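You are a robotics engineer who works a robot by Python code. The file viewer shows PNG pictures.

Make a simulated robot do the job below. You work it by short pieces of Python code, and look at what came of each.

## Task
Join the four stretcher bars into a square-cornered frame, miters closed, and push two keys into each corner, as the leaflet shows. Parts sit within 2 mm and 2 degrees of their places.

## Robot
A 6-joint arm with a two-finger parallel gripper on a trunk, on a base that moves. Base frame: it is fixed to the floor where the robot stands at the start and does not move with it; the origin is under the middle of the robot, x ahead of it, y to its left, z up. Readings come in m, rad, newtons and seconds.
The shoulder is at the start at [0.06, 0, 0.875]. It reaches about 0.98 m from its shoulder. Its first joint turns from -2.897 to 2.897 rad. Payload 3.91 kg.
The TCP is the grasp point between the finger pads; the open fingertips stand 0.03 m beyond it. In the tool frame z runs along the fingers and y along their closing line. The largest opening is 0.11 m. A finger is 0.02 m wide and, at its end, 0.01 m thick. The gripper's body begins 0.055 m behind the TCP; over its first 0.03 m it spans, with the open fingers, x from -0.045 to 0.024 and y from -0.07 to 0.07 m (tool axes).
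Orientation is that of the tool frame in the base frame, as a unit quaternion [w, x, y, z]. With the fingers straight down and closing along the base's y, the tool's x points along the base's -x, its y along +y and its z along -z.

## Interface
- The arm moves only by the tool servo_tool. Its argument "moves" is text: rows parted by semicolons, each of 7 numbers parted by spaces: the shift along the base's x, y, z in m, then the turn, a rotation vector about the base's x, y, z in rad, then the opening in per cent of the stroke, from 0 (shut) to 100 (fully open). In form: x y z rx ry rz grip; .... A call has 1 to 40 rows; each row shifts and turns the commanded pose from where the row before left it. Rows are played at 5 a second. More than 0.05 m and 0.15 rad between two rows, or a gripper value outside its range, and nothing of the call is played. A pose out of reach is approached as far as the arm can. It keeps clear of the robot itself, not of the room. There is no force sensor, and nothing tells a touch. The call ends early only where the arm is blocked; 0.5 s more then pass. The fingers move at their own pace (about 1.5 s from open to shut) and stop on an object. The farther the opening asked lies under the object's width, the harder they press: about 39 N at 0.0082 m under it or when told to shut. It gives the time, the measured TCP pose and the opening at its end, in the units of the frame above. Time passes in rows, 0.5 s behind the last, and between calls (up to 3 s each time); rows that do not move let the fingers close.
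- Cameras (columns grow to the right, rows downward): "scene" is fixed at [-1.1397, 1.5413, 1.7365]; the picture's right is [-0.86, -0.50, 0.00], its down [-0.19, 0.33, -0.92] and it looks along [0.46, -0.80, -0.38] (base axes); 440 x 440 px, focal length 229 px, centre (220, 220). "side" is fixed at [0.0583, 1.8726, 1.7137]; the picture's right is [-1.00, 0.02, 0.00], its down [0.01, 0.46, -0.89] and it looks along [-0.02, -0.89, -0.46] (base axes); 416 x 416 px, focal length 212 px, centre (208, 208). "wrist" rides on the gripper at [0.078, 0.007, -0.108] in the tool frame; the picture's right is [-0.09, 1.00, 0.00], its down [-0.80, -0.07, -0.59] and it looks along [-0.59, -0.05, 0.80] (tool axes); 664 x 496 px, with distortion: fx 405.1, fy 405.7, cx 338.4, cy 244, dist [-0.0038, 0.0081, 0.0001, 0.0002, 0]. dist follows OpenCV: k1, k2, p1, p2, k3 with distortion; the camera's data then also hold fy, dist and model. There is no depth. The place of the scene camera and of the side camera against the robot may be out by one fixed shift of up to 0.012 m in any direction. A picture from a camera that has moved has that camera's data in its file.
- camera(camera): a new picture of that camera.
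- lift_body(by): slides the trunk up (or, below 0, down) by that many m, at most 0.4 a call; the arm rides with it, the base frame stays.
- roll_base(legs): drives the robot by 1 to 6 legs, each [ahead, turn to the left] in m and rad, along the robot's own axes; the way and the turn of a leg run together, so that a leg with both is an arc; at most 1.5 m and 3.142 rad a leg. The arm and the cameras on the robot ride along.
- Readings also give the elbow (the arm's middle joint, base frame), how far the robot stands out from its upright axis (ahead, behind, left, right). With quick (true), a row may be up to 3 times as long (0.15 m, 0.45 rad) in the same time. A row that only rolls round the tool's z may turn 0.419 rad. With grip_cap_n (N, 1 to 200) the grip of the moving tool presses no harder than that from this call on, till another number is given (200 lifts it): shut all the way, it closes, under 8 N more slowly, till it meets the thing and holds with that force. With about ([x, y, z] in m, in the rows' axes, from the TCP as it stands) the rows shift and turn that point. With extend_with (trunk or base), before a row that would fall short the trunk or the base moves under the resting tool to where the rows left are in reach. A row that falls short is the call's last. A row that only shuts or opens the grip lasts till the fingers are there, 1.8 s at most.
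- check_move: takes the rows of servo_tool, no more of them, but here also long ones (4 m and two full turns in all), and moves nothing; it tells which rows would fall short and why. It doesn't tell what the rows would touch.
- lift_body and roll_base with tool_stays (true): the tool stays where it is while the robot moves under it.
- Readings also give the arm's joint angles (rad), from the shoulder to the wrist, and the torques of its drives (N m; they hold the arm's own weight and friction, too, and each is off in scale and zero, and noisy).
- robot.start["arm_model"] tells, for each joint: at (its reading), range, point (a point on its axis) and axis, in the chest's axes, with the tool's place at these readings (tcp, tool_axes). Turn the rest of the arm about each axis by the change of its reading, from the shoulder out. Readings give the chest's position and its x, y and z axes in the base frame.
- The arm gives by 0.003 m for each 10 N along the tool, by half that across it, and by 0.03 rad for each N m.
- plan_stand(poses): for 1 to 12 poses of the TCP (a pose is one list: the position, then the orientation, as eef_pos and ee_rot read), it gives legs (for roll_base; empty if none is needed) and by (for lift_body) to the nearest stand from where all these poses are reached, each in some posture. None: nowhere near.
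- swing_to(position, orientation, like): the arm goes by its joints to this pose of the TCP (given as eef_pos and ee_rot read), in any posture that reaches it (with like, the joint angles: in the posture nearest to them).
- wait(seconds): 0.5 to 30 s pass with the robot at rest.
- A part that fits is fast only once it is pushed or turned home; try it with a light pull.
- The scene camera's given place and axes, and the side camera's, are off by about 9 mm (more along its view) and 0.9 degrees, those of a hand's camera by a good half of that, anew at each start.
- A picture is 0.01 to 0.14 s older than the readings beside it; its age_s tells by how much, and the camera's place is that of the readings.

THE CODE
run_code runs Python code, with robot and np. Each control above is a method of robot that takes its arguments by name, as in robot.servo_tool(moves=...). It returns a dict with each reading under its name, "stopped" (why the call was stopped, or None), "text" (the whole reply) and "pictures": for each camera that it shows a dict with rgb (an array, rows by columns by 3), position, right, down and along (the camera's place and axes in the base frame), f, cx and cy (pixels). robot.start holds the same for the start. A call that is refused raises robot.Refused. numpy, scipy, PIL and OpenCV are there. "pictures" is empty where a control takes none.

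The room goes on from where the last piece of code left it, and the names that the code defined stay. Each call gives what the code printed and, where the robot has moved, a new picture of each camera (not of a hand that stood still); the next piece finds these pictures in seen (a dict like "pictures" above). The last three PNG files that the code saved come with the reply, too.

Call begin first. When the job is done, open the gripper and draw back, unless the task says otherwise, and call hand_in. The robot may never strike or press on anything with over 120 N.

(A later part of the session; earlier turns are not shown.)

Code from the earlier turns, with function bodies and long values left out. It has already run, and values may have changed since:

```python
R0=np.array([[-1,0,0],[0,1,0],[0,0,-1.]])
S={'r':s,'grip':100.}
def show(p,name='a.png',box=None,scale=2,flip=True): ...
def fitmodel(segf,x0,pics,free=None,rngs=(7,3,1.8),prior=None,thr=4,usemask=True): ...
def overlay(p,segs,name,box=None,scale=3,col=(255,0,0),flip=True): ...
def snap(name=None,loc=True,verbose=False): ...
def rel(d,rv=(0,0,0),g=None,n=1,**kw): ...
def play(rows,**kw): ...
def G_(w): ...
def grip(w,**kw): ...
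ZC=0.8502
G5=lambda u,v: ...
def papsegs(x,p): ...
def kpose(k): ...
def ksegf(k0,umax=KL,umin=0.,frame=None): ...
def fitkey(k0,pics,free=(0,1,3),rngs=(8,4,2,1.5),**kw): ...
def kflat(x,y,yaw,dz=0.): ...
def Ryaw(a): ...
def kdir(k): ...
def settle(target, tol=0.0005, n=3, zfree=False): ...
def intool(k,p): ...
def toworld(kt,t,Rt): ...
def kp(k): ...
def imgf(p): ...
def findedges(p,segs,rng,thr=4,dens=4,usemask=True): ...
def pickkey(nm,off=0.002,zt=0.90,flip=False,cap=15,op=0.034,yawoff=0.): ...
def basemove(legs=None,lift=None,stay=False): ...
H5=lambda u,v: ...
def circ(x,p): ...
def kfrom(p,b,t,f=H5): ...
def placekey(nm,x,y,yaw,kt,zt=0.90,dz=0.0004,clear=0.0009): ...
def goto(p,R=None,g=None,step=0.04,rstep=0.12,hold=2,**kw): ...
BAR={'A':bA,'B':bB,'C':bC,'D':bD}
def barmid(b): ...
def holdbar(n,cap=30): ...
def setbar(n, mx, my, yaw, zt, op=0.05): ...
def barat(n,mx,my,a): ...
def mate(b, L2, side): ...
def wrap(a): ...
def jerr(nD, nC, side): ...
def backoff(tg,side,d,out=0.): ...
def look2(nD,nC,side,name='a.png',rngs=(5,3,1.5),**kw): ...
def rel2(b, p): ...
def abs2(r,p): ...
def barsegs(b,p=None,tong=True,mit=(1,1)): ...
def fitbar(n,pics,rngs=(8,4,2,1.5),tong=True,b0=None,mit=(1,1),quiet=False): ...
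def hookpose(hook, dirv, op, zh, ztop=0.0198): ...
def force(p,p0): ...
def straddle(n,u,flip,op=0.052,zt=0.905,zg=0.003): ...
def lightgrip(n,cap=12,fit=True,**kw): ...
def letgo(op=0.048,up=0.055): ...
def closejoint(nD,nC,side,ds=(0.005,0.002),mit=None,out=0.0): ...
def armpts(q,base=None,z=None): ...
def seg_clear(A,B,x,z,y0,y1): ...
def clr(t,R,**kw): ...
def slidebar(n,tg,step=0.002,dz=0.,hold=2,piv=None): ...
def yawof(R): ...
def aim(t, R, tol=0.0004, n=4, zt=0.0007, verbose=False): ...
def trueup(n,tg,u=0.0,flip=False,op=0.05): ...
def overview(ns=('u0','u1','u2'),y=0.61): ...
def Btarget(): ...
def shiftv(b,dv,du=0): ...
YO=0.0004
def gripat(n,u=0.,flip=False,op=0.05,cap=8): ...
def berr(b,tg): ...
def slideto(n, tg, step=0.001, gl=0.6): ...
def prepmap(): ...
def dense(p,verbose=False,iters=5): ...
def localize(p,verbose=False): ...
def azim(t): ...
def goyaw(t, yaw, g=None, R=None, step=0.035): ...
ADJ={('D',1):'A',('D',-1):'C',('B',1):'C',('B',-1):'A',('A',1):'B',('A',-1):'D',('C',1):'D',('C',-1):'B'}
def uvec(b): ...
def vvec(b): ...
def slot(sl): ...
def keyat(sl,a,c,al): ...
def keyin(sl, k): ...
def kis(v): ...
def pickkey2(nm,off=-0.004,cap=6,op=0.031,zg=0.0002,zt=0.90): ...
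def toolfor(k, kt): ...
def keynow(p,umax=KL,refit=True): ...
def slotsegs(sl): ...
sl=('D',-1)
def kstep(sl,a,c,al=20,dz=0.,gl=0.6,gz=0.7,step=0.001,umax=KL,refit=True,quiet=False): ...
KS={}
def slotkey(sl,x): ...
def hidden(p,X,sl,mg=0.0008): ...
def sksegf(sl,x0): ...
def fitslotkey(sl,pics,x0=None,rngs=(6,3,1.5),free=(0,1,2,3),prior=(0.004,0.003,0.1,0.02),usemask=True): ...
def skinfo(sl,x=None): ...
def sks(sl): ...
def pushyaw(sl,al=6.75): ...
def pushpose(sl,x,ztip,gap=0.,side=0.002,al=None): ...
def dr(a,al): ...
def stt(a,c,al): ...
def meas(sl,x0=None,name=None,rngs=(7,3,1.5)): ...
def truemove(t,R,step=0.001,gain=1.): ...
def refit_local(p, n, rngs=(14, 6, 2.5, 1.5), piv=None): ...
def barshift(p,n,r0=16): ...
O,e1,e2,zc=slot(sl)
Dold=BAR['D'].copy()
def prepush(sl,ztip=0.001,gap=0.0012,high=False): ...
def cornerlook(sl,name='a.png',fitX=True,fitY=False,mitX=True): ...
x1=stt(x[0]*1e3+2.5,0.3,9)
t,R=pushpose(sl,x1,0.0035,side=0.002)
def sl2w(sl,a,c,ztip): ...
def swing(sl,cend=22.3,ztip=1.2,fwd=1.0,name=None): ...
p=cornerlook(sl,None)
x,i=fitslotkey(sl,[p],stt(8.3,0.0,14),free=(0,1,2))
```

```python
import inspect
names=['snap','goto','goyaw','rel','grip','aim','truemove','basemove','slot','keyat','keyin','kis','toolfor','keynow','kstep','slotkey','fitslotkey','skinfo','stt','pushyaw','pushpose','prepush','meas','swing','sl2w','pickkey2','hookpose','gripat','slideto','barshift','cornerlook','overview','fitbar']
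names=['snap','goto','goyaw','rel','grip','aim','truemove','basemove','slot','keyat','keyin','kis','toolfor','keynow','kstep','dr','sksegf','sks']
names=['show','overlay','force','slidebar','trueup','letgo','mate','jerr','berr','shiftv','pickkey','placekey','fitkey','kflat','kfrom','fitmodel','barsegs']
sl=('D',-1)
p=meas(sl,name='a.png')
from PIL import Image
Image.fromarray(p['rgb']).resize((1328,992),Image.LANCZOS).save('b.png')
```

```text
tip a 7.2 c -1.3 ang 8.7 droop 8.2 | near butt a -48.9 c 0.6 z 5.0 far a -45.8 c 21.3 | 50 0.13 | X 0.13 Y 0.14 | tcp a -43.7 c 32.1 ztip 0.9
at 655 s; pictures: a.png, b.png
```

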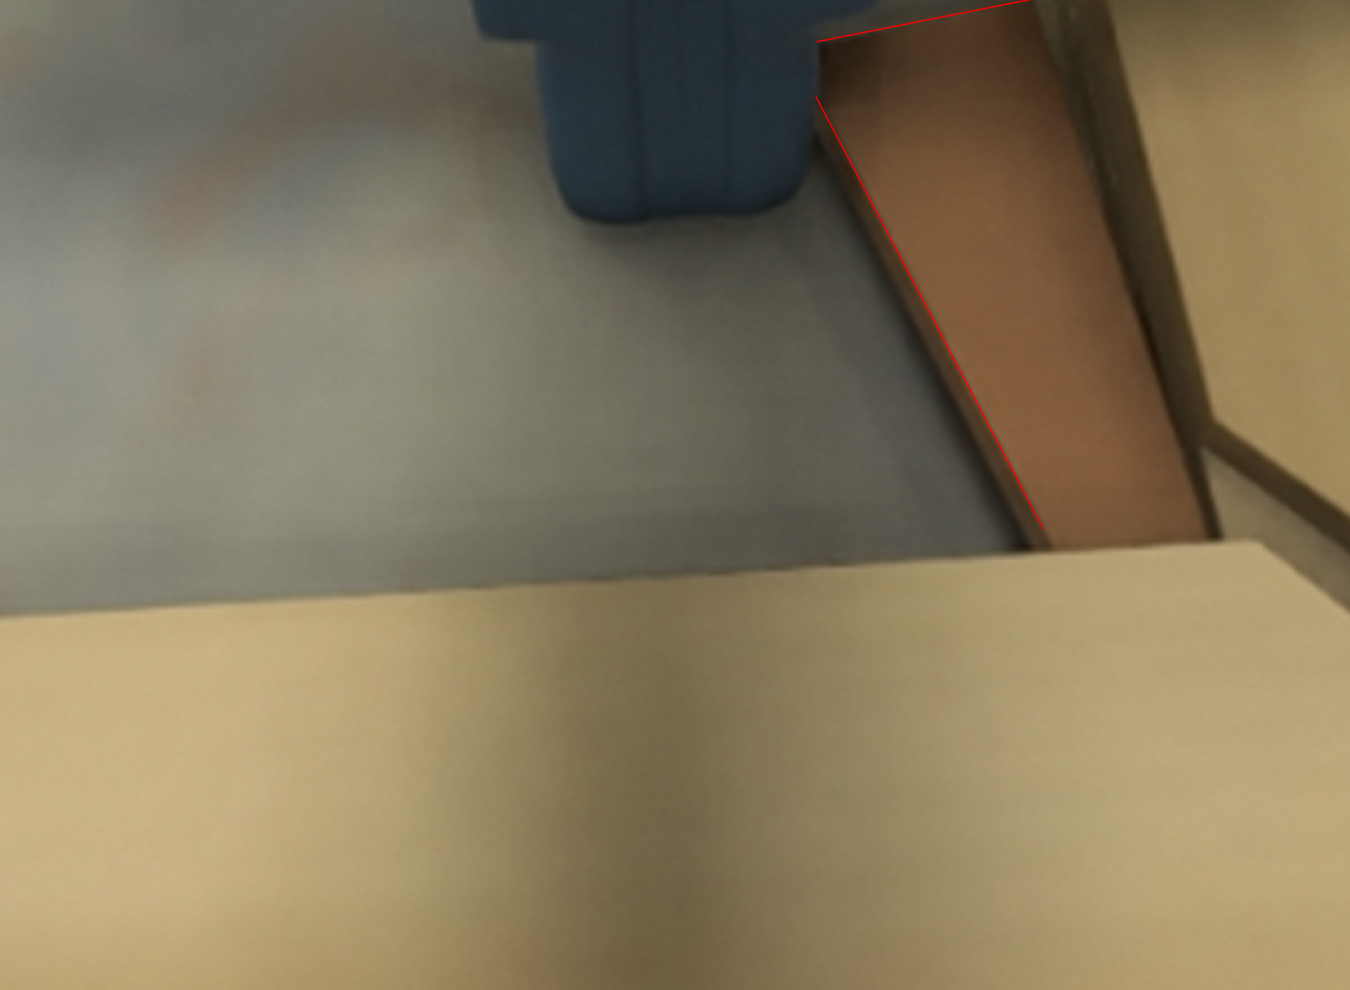

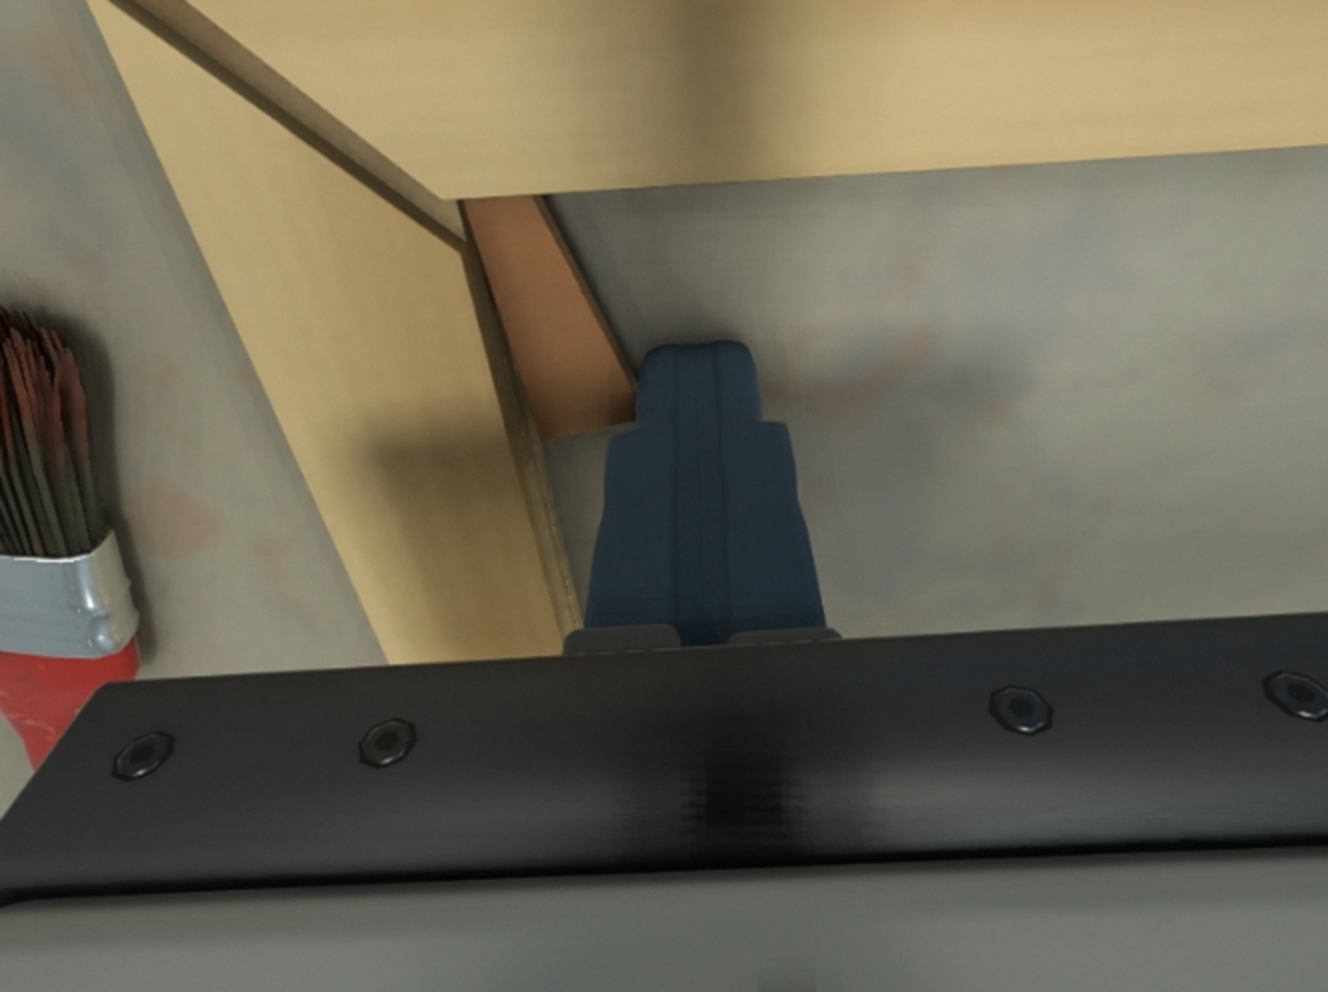

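```python
O,e1,e2,zc=slot(sl)
rel(np.r_[e2*0.005,0.0005],n=2);rel((0,0,0.04),n=3)
P=overview()
for n in 'ABCD': fitbar(n,P,tong=False,mit=(0,0) if n in'' else (1,1))
def joints():
    for a,b,s in(('D','C',-1),('D','A',1),('B','C',1),('B','A',-1)):
        print(a,b,jerr(a,b,s).round(2))
joints()
ims=[overlay(p,sum([barsegs(BAR[n],None,False) for n in 'ABCD'],[]),None,scale=2) for p in P]
Image.fromarray(np.vstack(ims[::2])).save('a.png')
```

```text
bar A [543.19 612.08] 89.63 160 0.22 [0.03 0.15 0.54]
bar B [656.45 698.82] -0.62 320 0.13 [0.13 0.02 0.31]
bar C [772.39 609.58] 269.72 277 0.11 [0.03 0.14 0.44]
bar D [658.77 516.95] 177.93 343 0.08 [0.1  0.02 0.31]
D C [ 8.58 -0.43  1.79]
D A [1.63 1.73 1.7 ]
B C [-0.88  2.26  0.34]
B A [-0.71 -1.21  0.25]
at 664 s; pictures: scene, wrist, side, a.png
```

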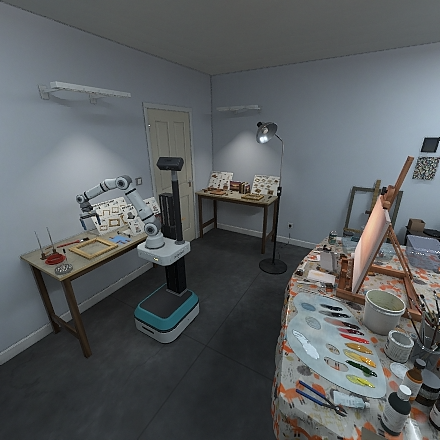

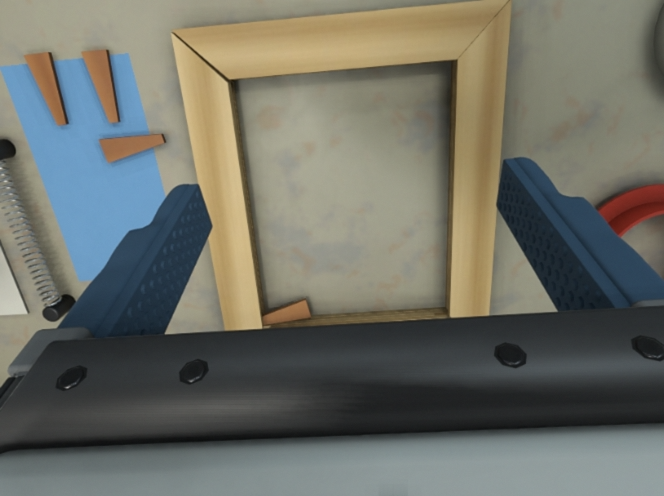

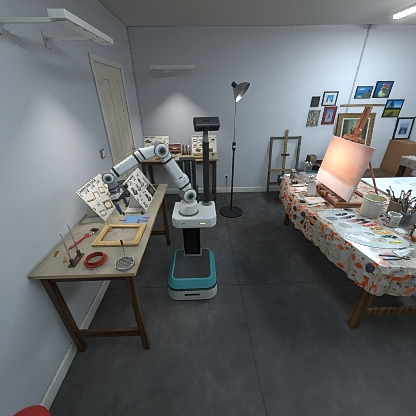

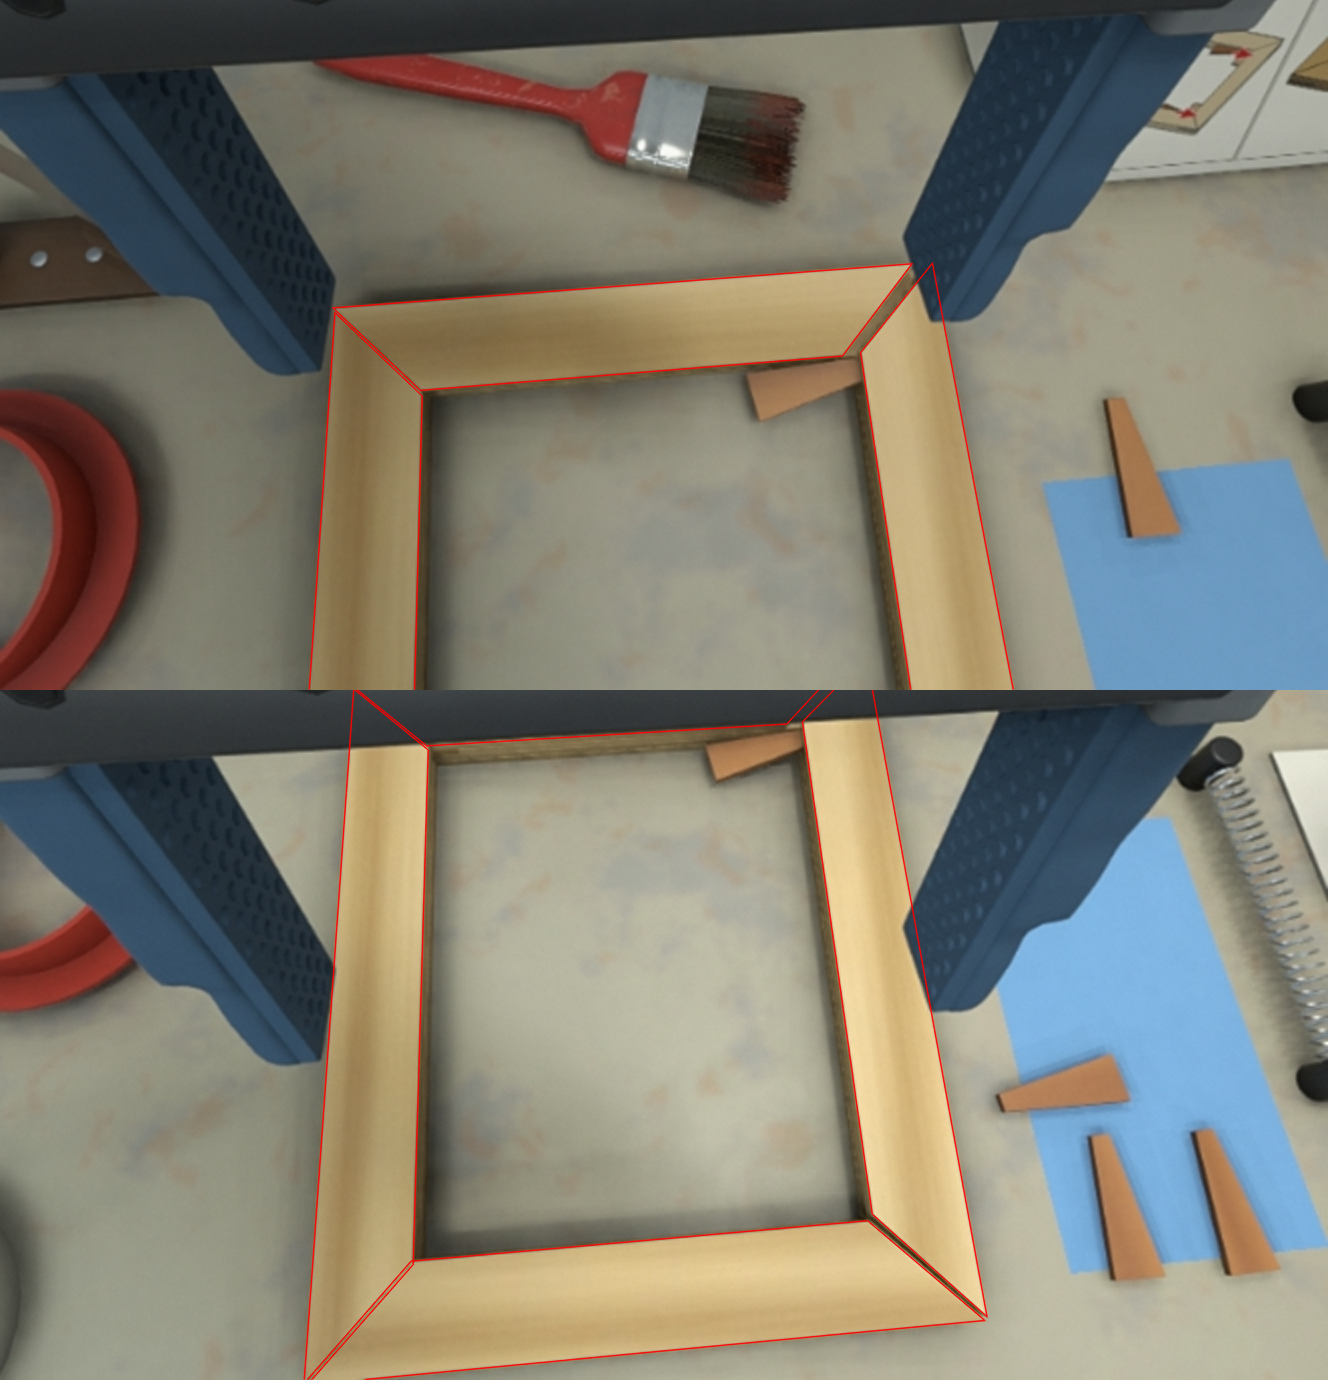

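```python
print(Dold)
for n,g in(('B',(657.86,698.83)),):
    b=BAR[n];e=berr(b,np.r_[np.array(g)/1e3,b[2:]]);BAR[n]=shiftv(b,0,-e[0]/1000)
goto([0.66,0.50,0.93],R0,g=G_(0.05))
print(S['r']['joint angles'])
p=gripat('D',0.,flip=True)
show(p,'a.png')
```

```text
[0.6575 0.5212 3.1364 0.304  0.038  0.0198]
[1.3, 0.445, 0.0, 1.922, 0.007, 0.77, 0.271]
D gripped [ 0.3  -0.43 34.43] -0.01 0.0379 22
at 675 s; pictures: scene, wrist, side, a.png
```

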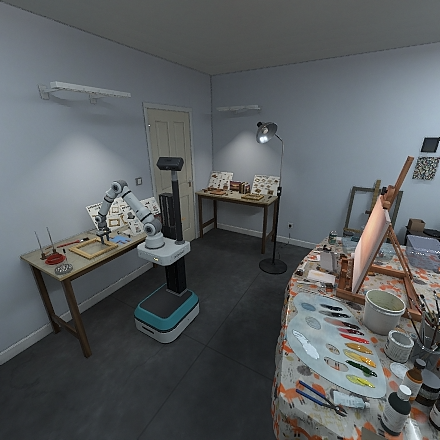

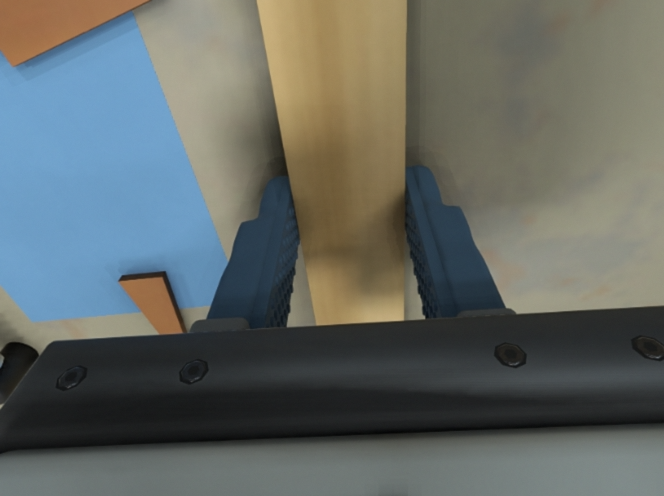

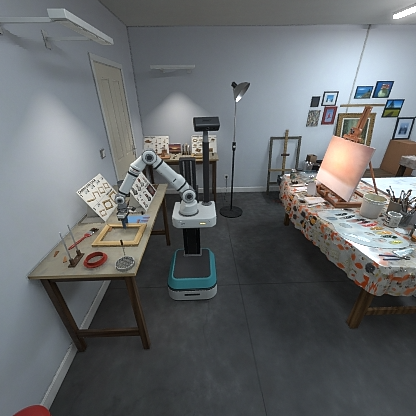

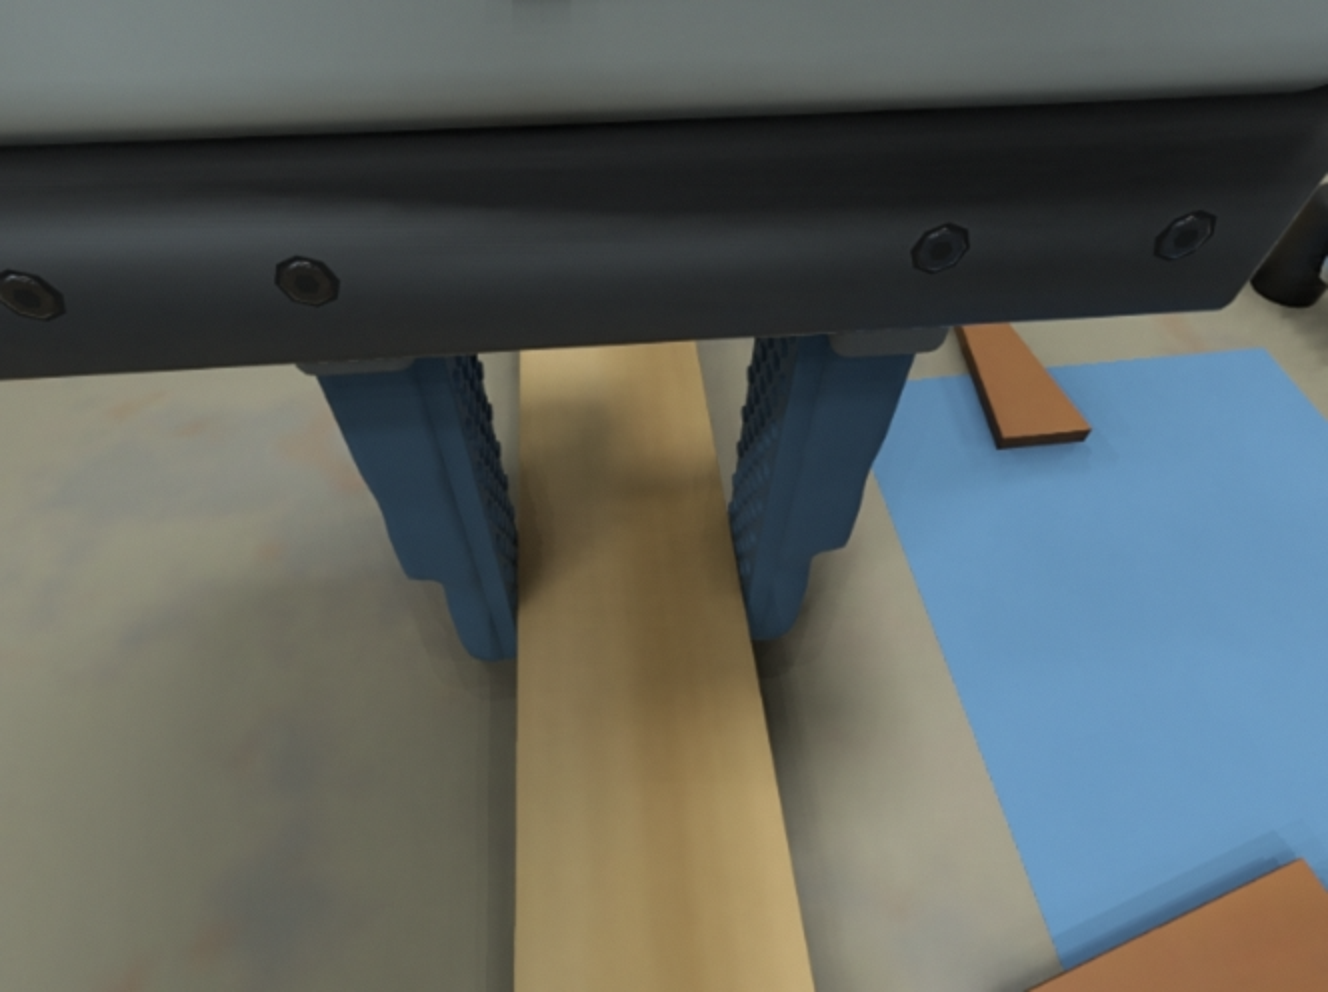

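```python
tg=Dold.copy();tg[0]-=0.0003;tg[2]=np.radians(179.62)
print(berr(BAR['D'],tg))
slideto('D',shiftv(tg,0.003),gl=1.0)
slideto('D',shiftv(tg,0.0012))
p=slideto('D',tg)
print(berr(BAR['D'],tg))
```

```text
[-1.55  4.65 -1.71]
  at [ 0.72  0.29 -0.05] 0.8546 22
  at [ 0.08  0.6  -0.  ] 0.8546 21
  at [ 0.14 -0.87 -0.01] 0.8546 24
[ 0.14 -0.87 -0.01]
at 678 s; pictures: scene, wrist, side
```

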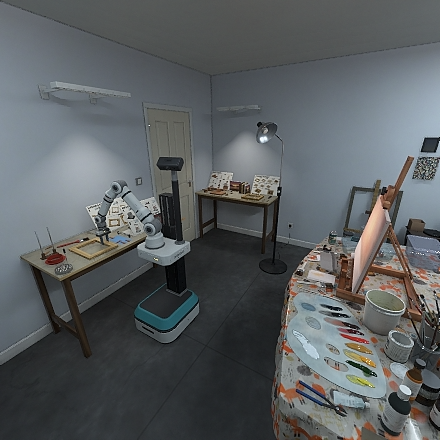

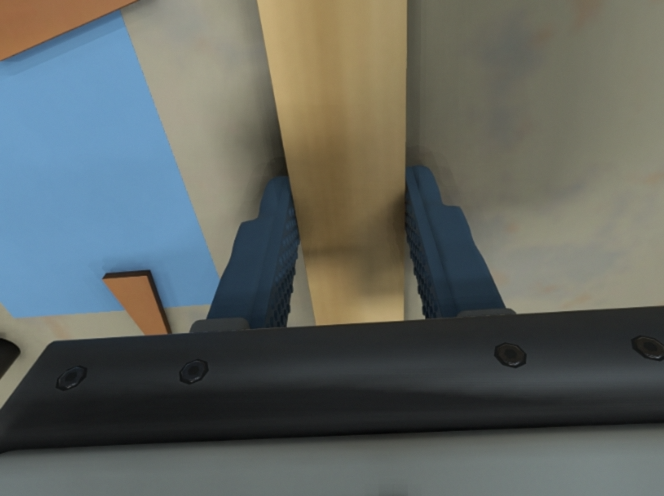

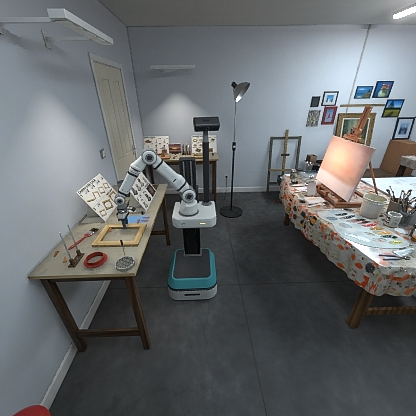

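```python
letgo()
P=overview()
def fitall(P,mit=(1,1)):
    for n in 'ABCD': fitbar(n,P,tong=False,mit=mit,rngs=(6,3,1.5))
    joints()
fitall(P)
ims=[overlay(p,[],None,scale=2) for p in P]
Image.fromarray(np.vstack(ims[::2])).save('a.png')
```

```text
bar A [543.11 612.46] 89.66 147 0.16 [0.03 0.13 0.53]
bar B [656.45 698.82] -0.61 322 0.12 [0.13 0.02 0.32]
bar C [772.38 608.09] 269.73 269 0.11 [0.03 0.11 0.44]
bar D [656.14 522.1 ] 179.52 348 0.06 [0.11 0.02 0.3 ]
D C [-1.71  1.91  0.22]
D A [ 0.6  -0.49  0.15]
B C [0.62 2.24 0.35]
B A [-1.09 -1.08  0.27]
at 684 s; pictures: scene, wrist, side, a.png
```

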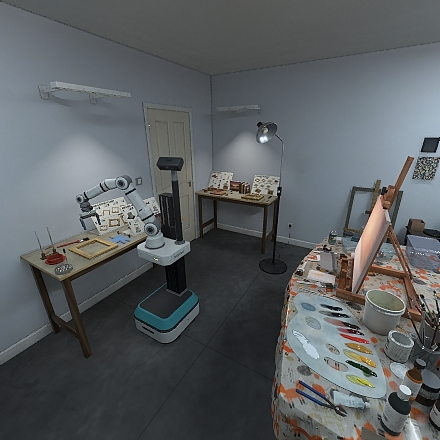

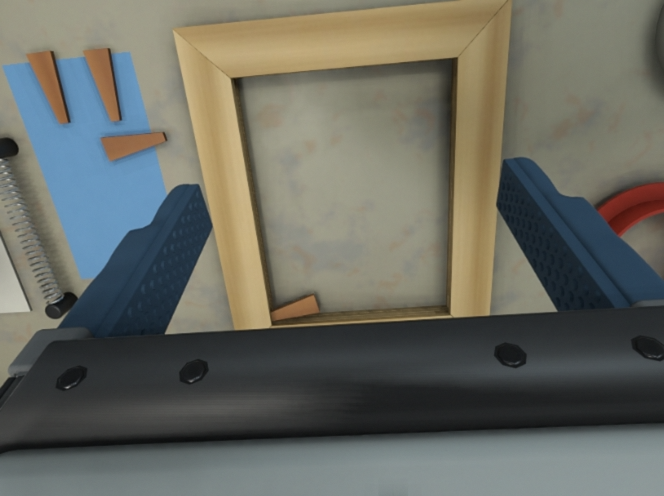

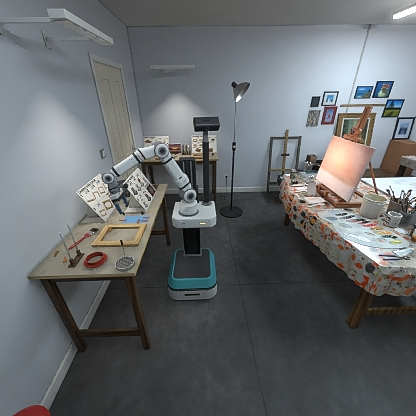

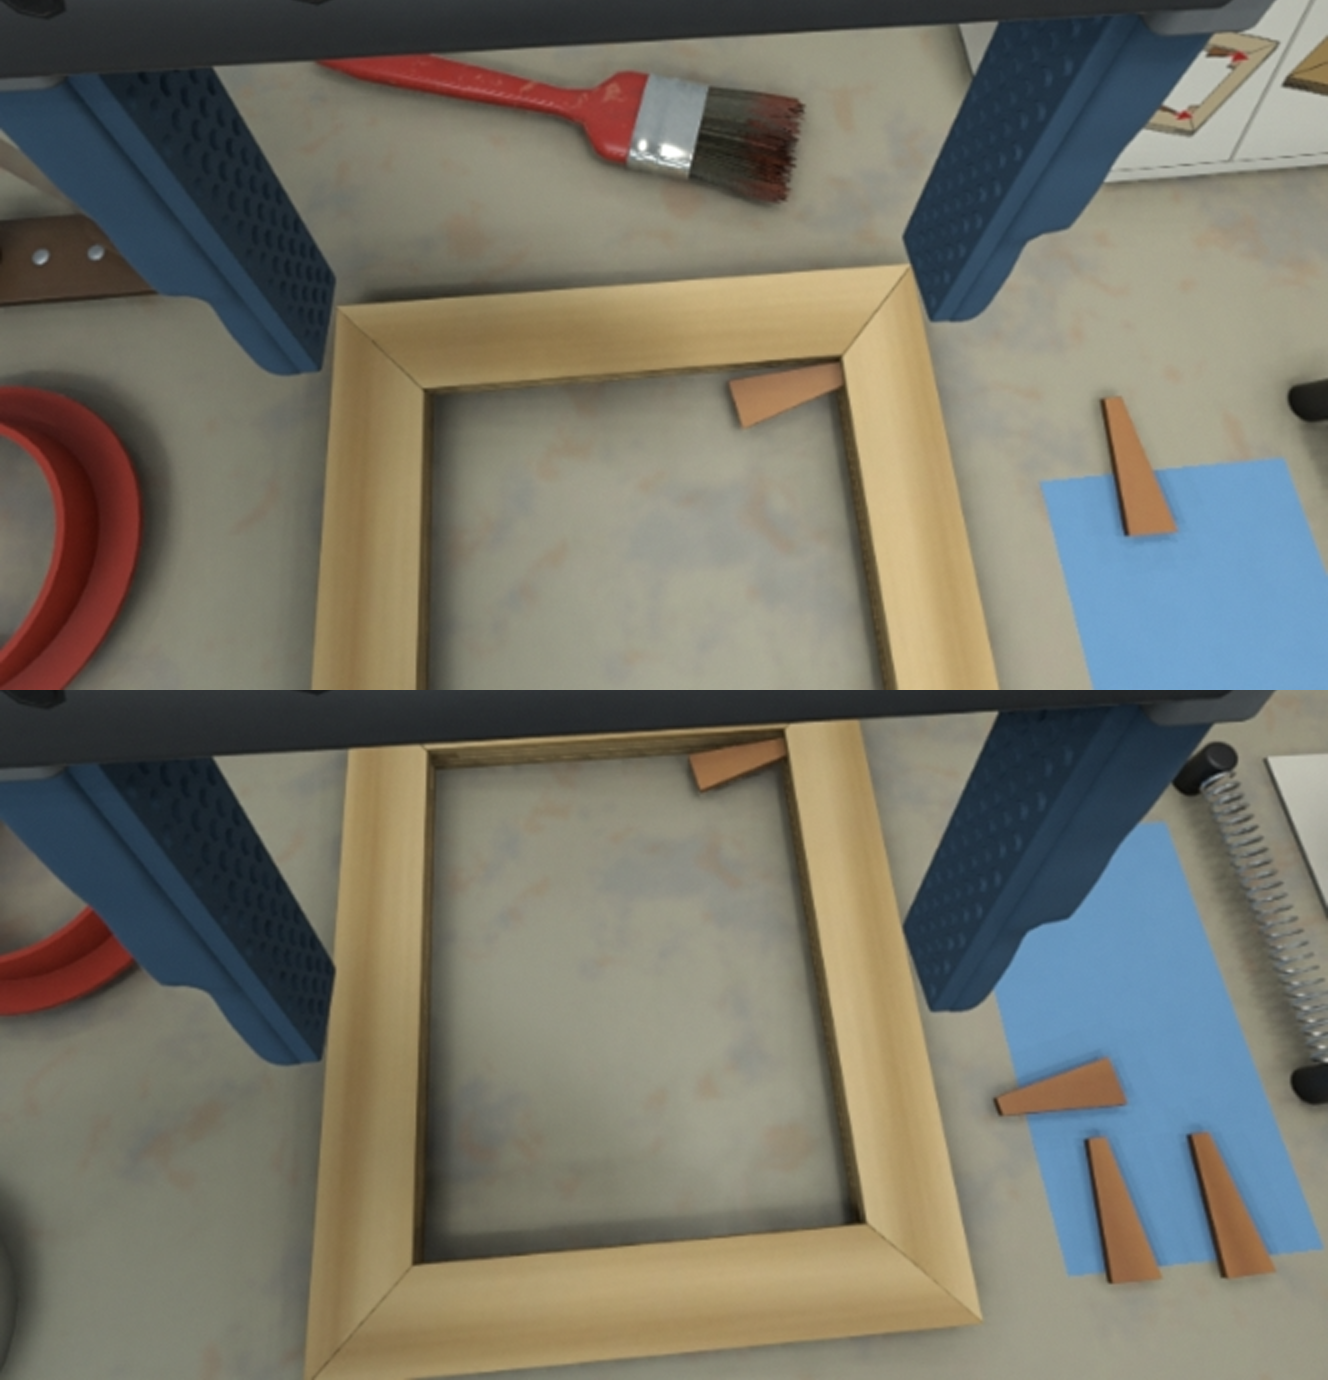

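```python
NB={'A':'BD','C':'BD','B':'AC','D':'AC'}
def corner(n,m):
    X,Y=BAR[n],BAR[m];s_=np.linalg.solve(np.c_[uvec(X),-uvec(Y)],Y[:2]-X[:2]);return X[:2]+s_[0]*uvec(X)
def recentre():
    for n in 'ABCD':
        BAR[n]=BAR[n].copy();BAR[n][:2]=(corner(n,NB[n][0])+corner(n,NB[n][1]))/2
def frameinfo():
    L={n:np.linalg.norm(corner(n,NB[n][0])-corner(n,NB[n][1]))*1000 for n in 'ABCD'}
    an={n+m:np.degrees(wrap(BAR[n][2]-BAR[m][2]))%180-90 for n,m in('DC','DA','BC','BA')}
    print('inner lengths',{k:round(v,2) for k,v in L.items()},'angle errors',{k:round(v,2) for k,v in an.items()})
    print({n:((BAR[n][:2]*1000).round(2),round(np.degrees(BAR[n][2]),2)) for n in 'ABCD'})
def fitall(P,rngs=(6,3,1.5)):
    for n in 'ABCD': fitbar(n,P,tong=False,mit=(0,0),rngs=rngs,quiet=True)
    recentre();frameinfo()
fitall(P)
x,i=fitslotkey(sl,[P[0],P[1],P[2]],stt(6,0,12),rngs=(8,4,2,1.5),prior=(0.004,0.003,0.1,0.1));print(sks(sl),i)
ims=[overlay(p,sksegf(sl,x)(x,p),None,scale=5,box=b) for p,b in((P[0],(220,100,330,190)),(P[1],(230,180,340,270)),(P[2],(240,255,350,345)))]
Image.fromarray(np.hstack(ims)).save('a.png')
```

```text
inner lengths {'A': np.float64(176.98), 'B': np.float64(229.2), 'C': np.float64(176.46), 'D': np.float64(229.41)} angle errors {'DC': np.float64(-0.22), 'DA': np.float64(-0.15), 'BC': np.float64(-0.35), 'BA': np.float64(-0.28)}
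{'A': (array([543.1 , 611.55]), np.float64(89.66)), 'B': (array([658.21, 698.81]), np.float64(-0.61)), 'C': (array([772.39, 609.36]), np.float64(269.73)), 'D': (array([657.28, 522.1 ]), np.float64(179.52))}
tip a 8.9 c 1.6 ang 9.7 droop 8.6 | near butt a -47.2 c 4.5 z 4.9 far a -43.7 c 25.2 {'n': 225, 'med': 0.16, 'sd': array([ 0.11,  0.15,  7.86, 13.71])}
at 684 s; pictures: a.png
```

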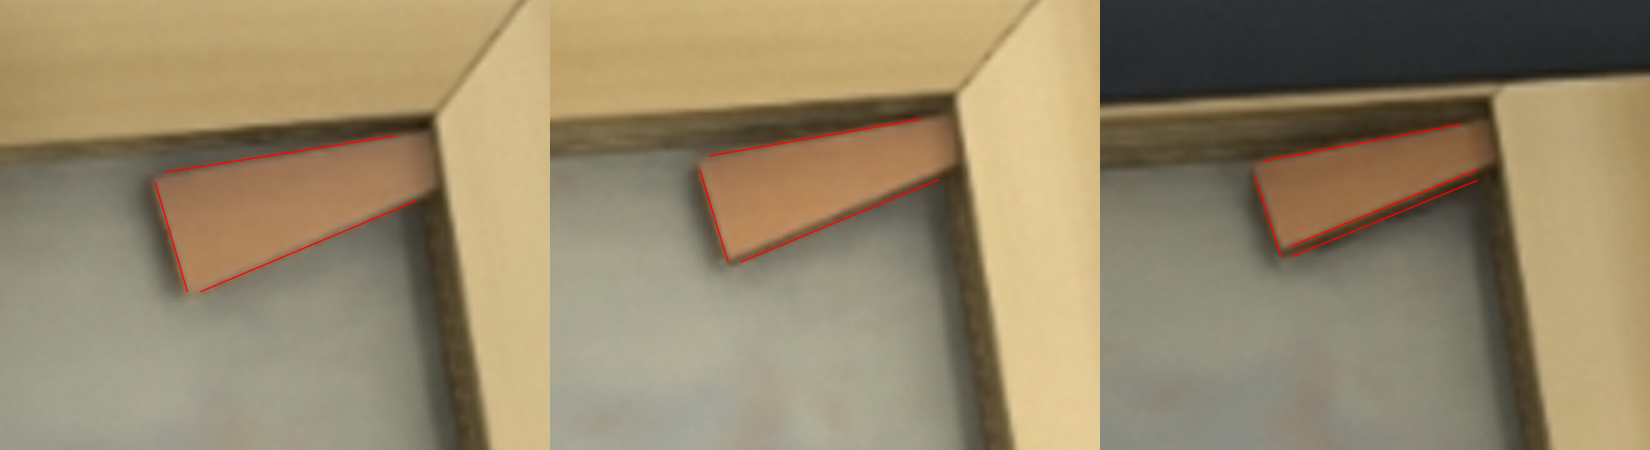

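```python
KS[sl]=stt(8.0,1.4,9.9)
goto([0.70,0.58,0.92],R0,g=0)
swing(sl,cend=21.6,name='a.png')
```

```text
tip a 7.9 c 2.3 ang 7.3 droop 7.9 | near butt a -48.3 c 2.8 z 5.4 far a -45.7 c 23.7 | 71 0.5 | X 0.18 Y -0.12 | tcp a -47.2 c 34.5 ztip 1.9
tip a 8.4 c 0.3 ang 5.8 droop 7.7 | near butt a -47.8 c -0.6 z 5.6 far a -45.7 c 20.3 | 50 0.1 | X 0.22 Y -0.10 | tcp a -45.6 c 30.6 ztip 0.6
at 696 s; pictures: scene, wrist, side, a.png
```

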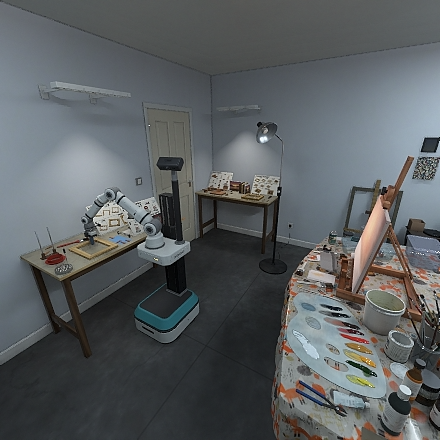

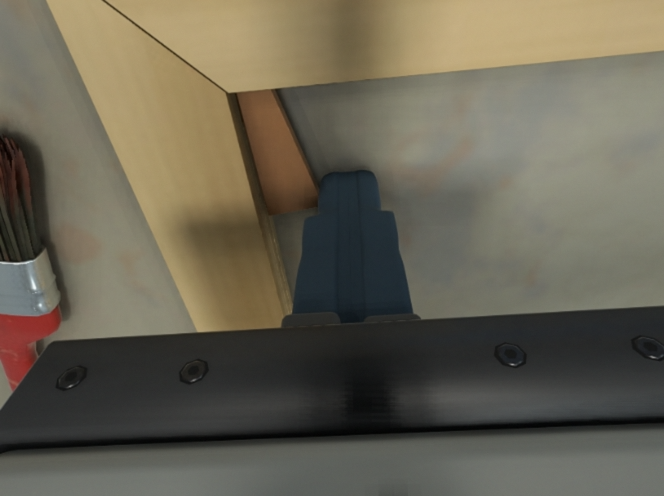

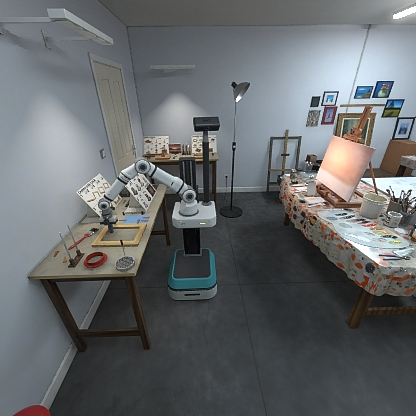

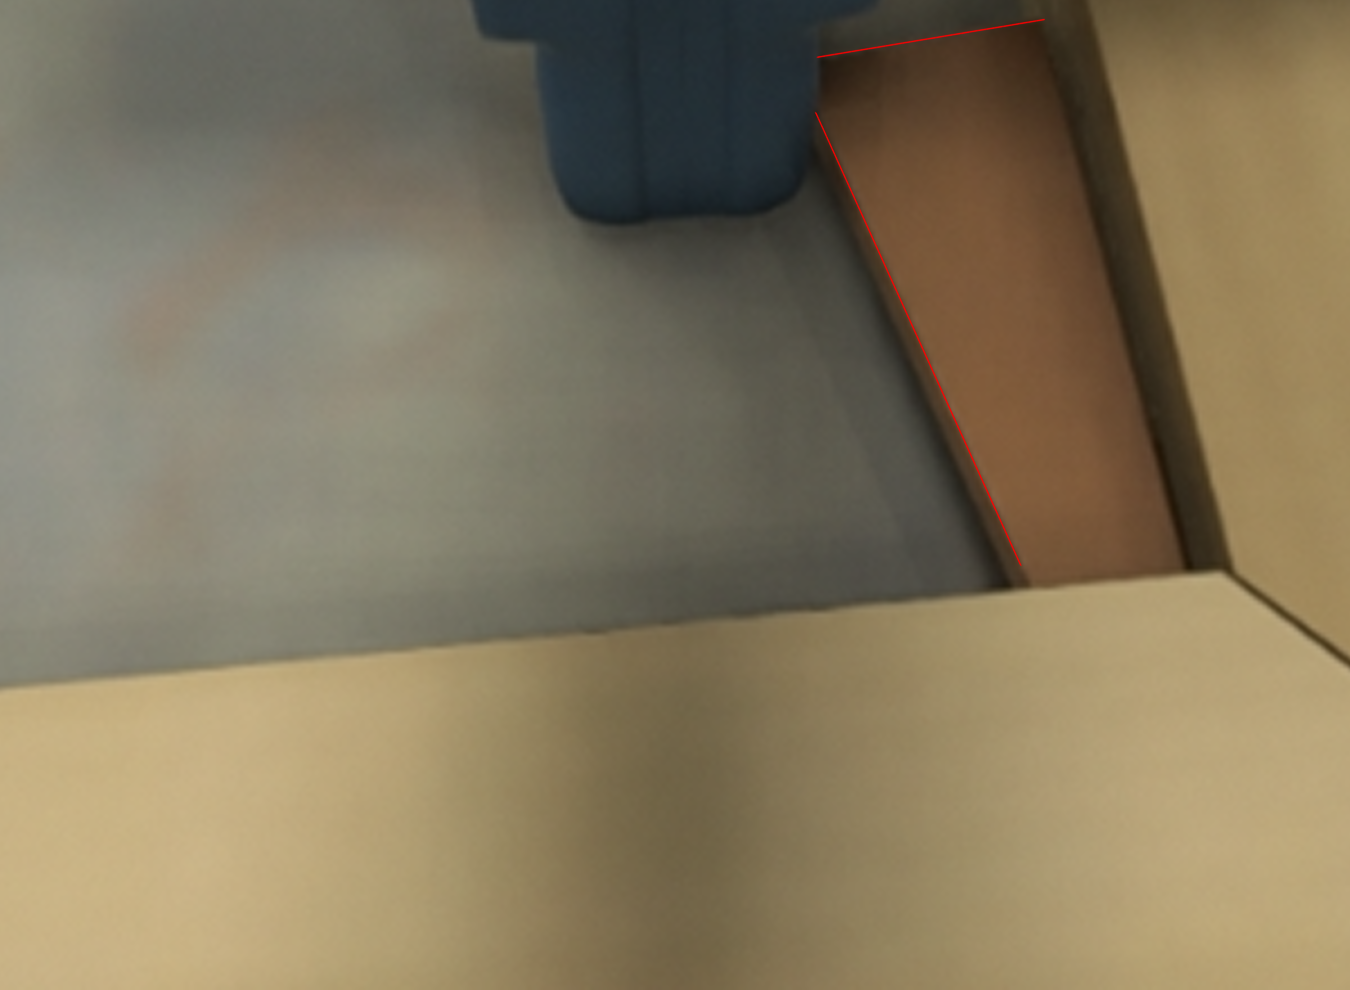

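```python
def rowsw(sl,pts,al=0.,step=0.0012):
    # pts: list of (forward, sideways, up) in mm
    O,e1,e2,zc=slot(sl);al=np.radians(al);d=np.r_[e1*np.cos(al)-e2*np.sin(al),0];n=np.r_[e1*np.sin(al)+e2*np.cos(al),0];rows=[]
    for f,s_,u in pts:
        v=(d*f+n*s_+np.array([0,0,u]))/1000;k=max(1,int(np.ceil(np.linalg.norm(v)/step)));rows+=[list(v/k)+[0,0,0,S['grip']]]*k
    return rows
def behind(sl):
    play(rowsw(sl,[(0,4,1.0),(-19,0,0)],step=0.006)+[[0]*6+[S['grip']]]);snap()
    x=KS[sl];t,R=pushpose(sl,x,0.0012,gap=0.0045,al=np.radians(5));truemove(t,R,step=0.005)
    p=aim(t,R,tol=0.0008,zt=0.0006,n=3);return meas(sl)
p=behind(sl)
t,R=pushpose(sl,KS[sl],0.0008,gap=0.001,al=np.radians(5));truemove(t,R,gain=0.9);p=meas(sl,name='a.png')
```

```text
tip a 8.5 c 1.4 ang 6.3 droop 7.6 | near butt a -47.7 c 1.0 z 5.7 far a -45.4 c 21.9 | 50 0.14 | X 0.12 Y -0.11 | tcp a -60.8 c 12.7 ztip 0.7
tip a 8.5 c 1.5 ang 6.2 droop 7.6 | near butt a -47.7 c 1.0 z 5.7 far a -45.5 c 21.9 | 50 0.14 | X 0.14 Y -0.13 | tcp a -57.8 c 13.3 ztip 0.4
at 701 s; pictures: scene, wrist, side, a.png
```

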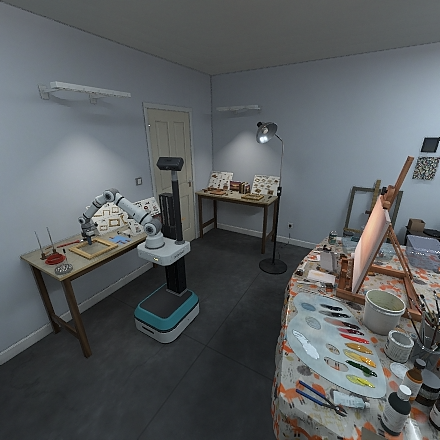

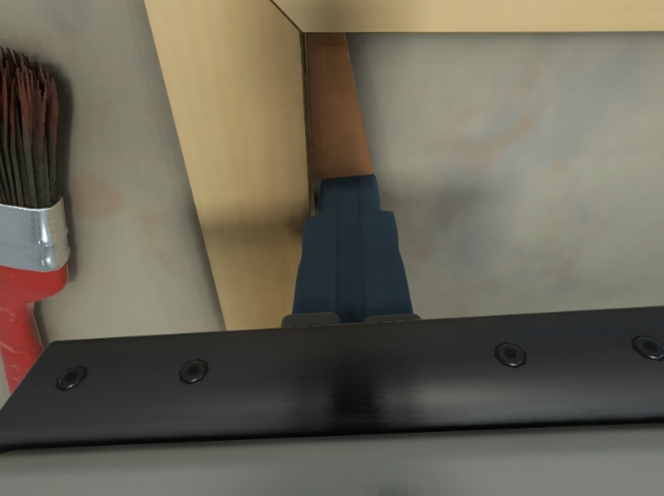

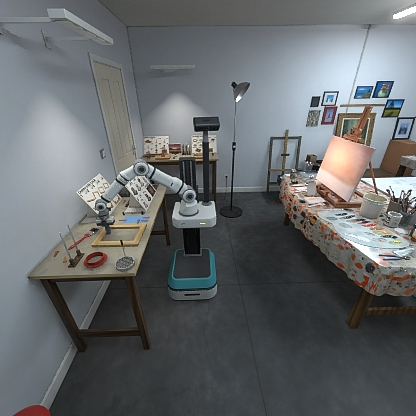

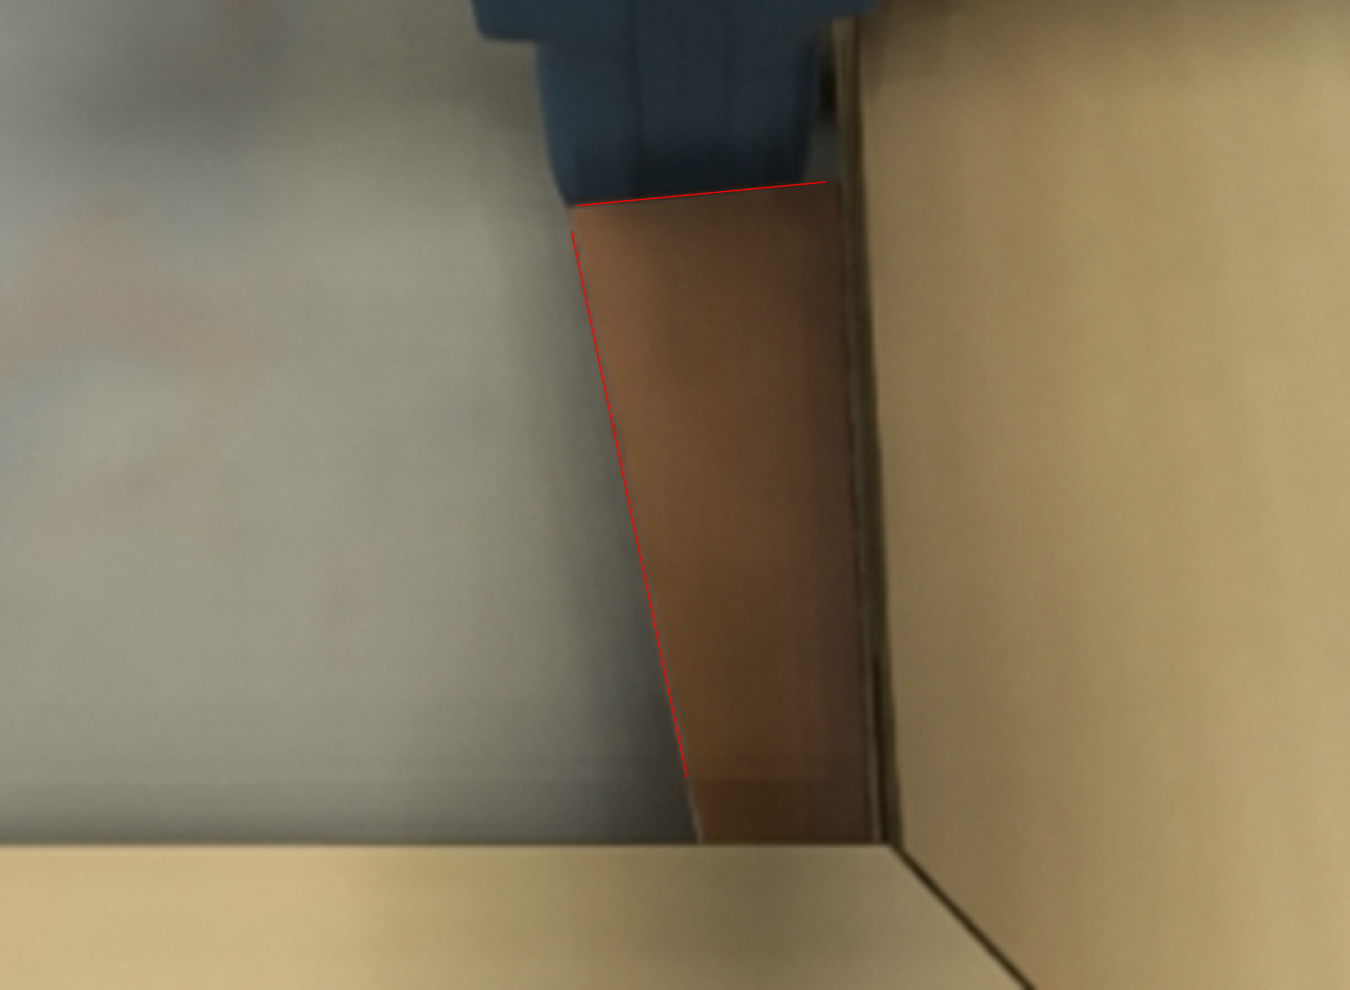

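```python
play(rowsw(sl,[(0.3,0,1.0),(3.0,0,4.0),(3,0,2.4)],al=2)+[[0]*6+[S['grip']]])
x=KS[sl].copy();x[0]+=0.005;x[3]=dr(x[0],x[2])
p=meas(sl,x,name='a.png',rngs=(12,6,3,1.5))
```

```text
tip a 14.5 c 0.6 ang 6.0 droop 4.7 | near butt a -41.9 c -0.2 z 8.6 far a -39.7 c 20.7 | 45 0.2 | X 3.53 Y -0.03 | tcp a -51.0 c 13.3 ztip 8.2
at 704 s; pictures: scene, wrist, side, a.png
```

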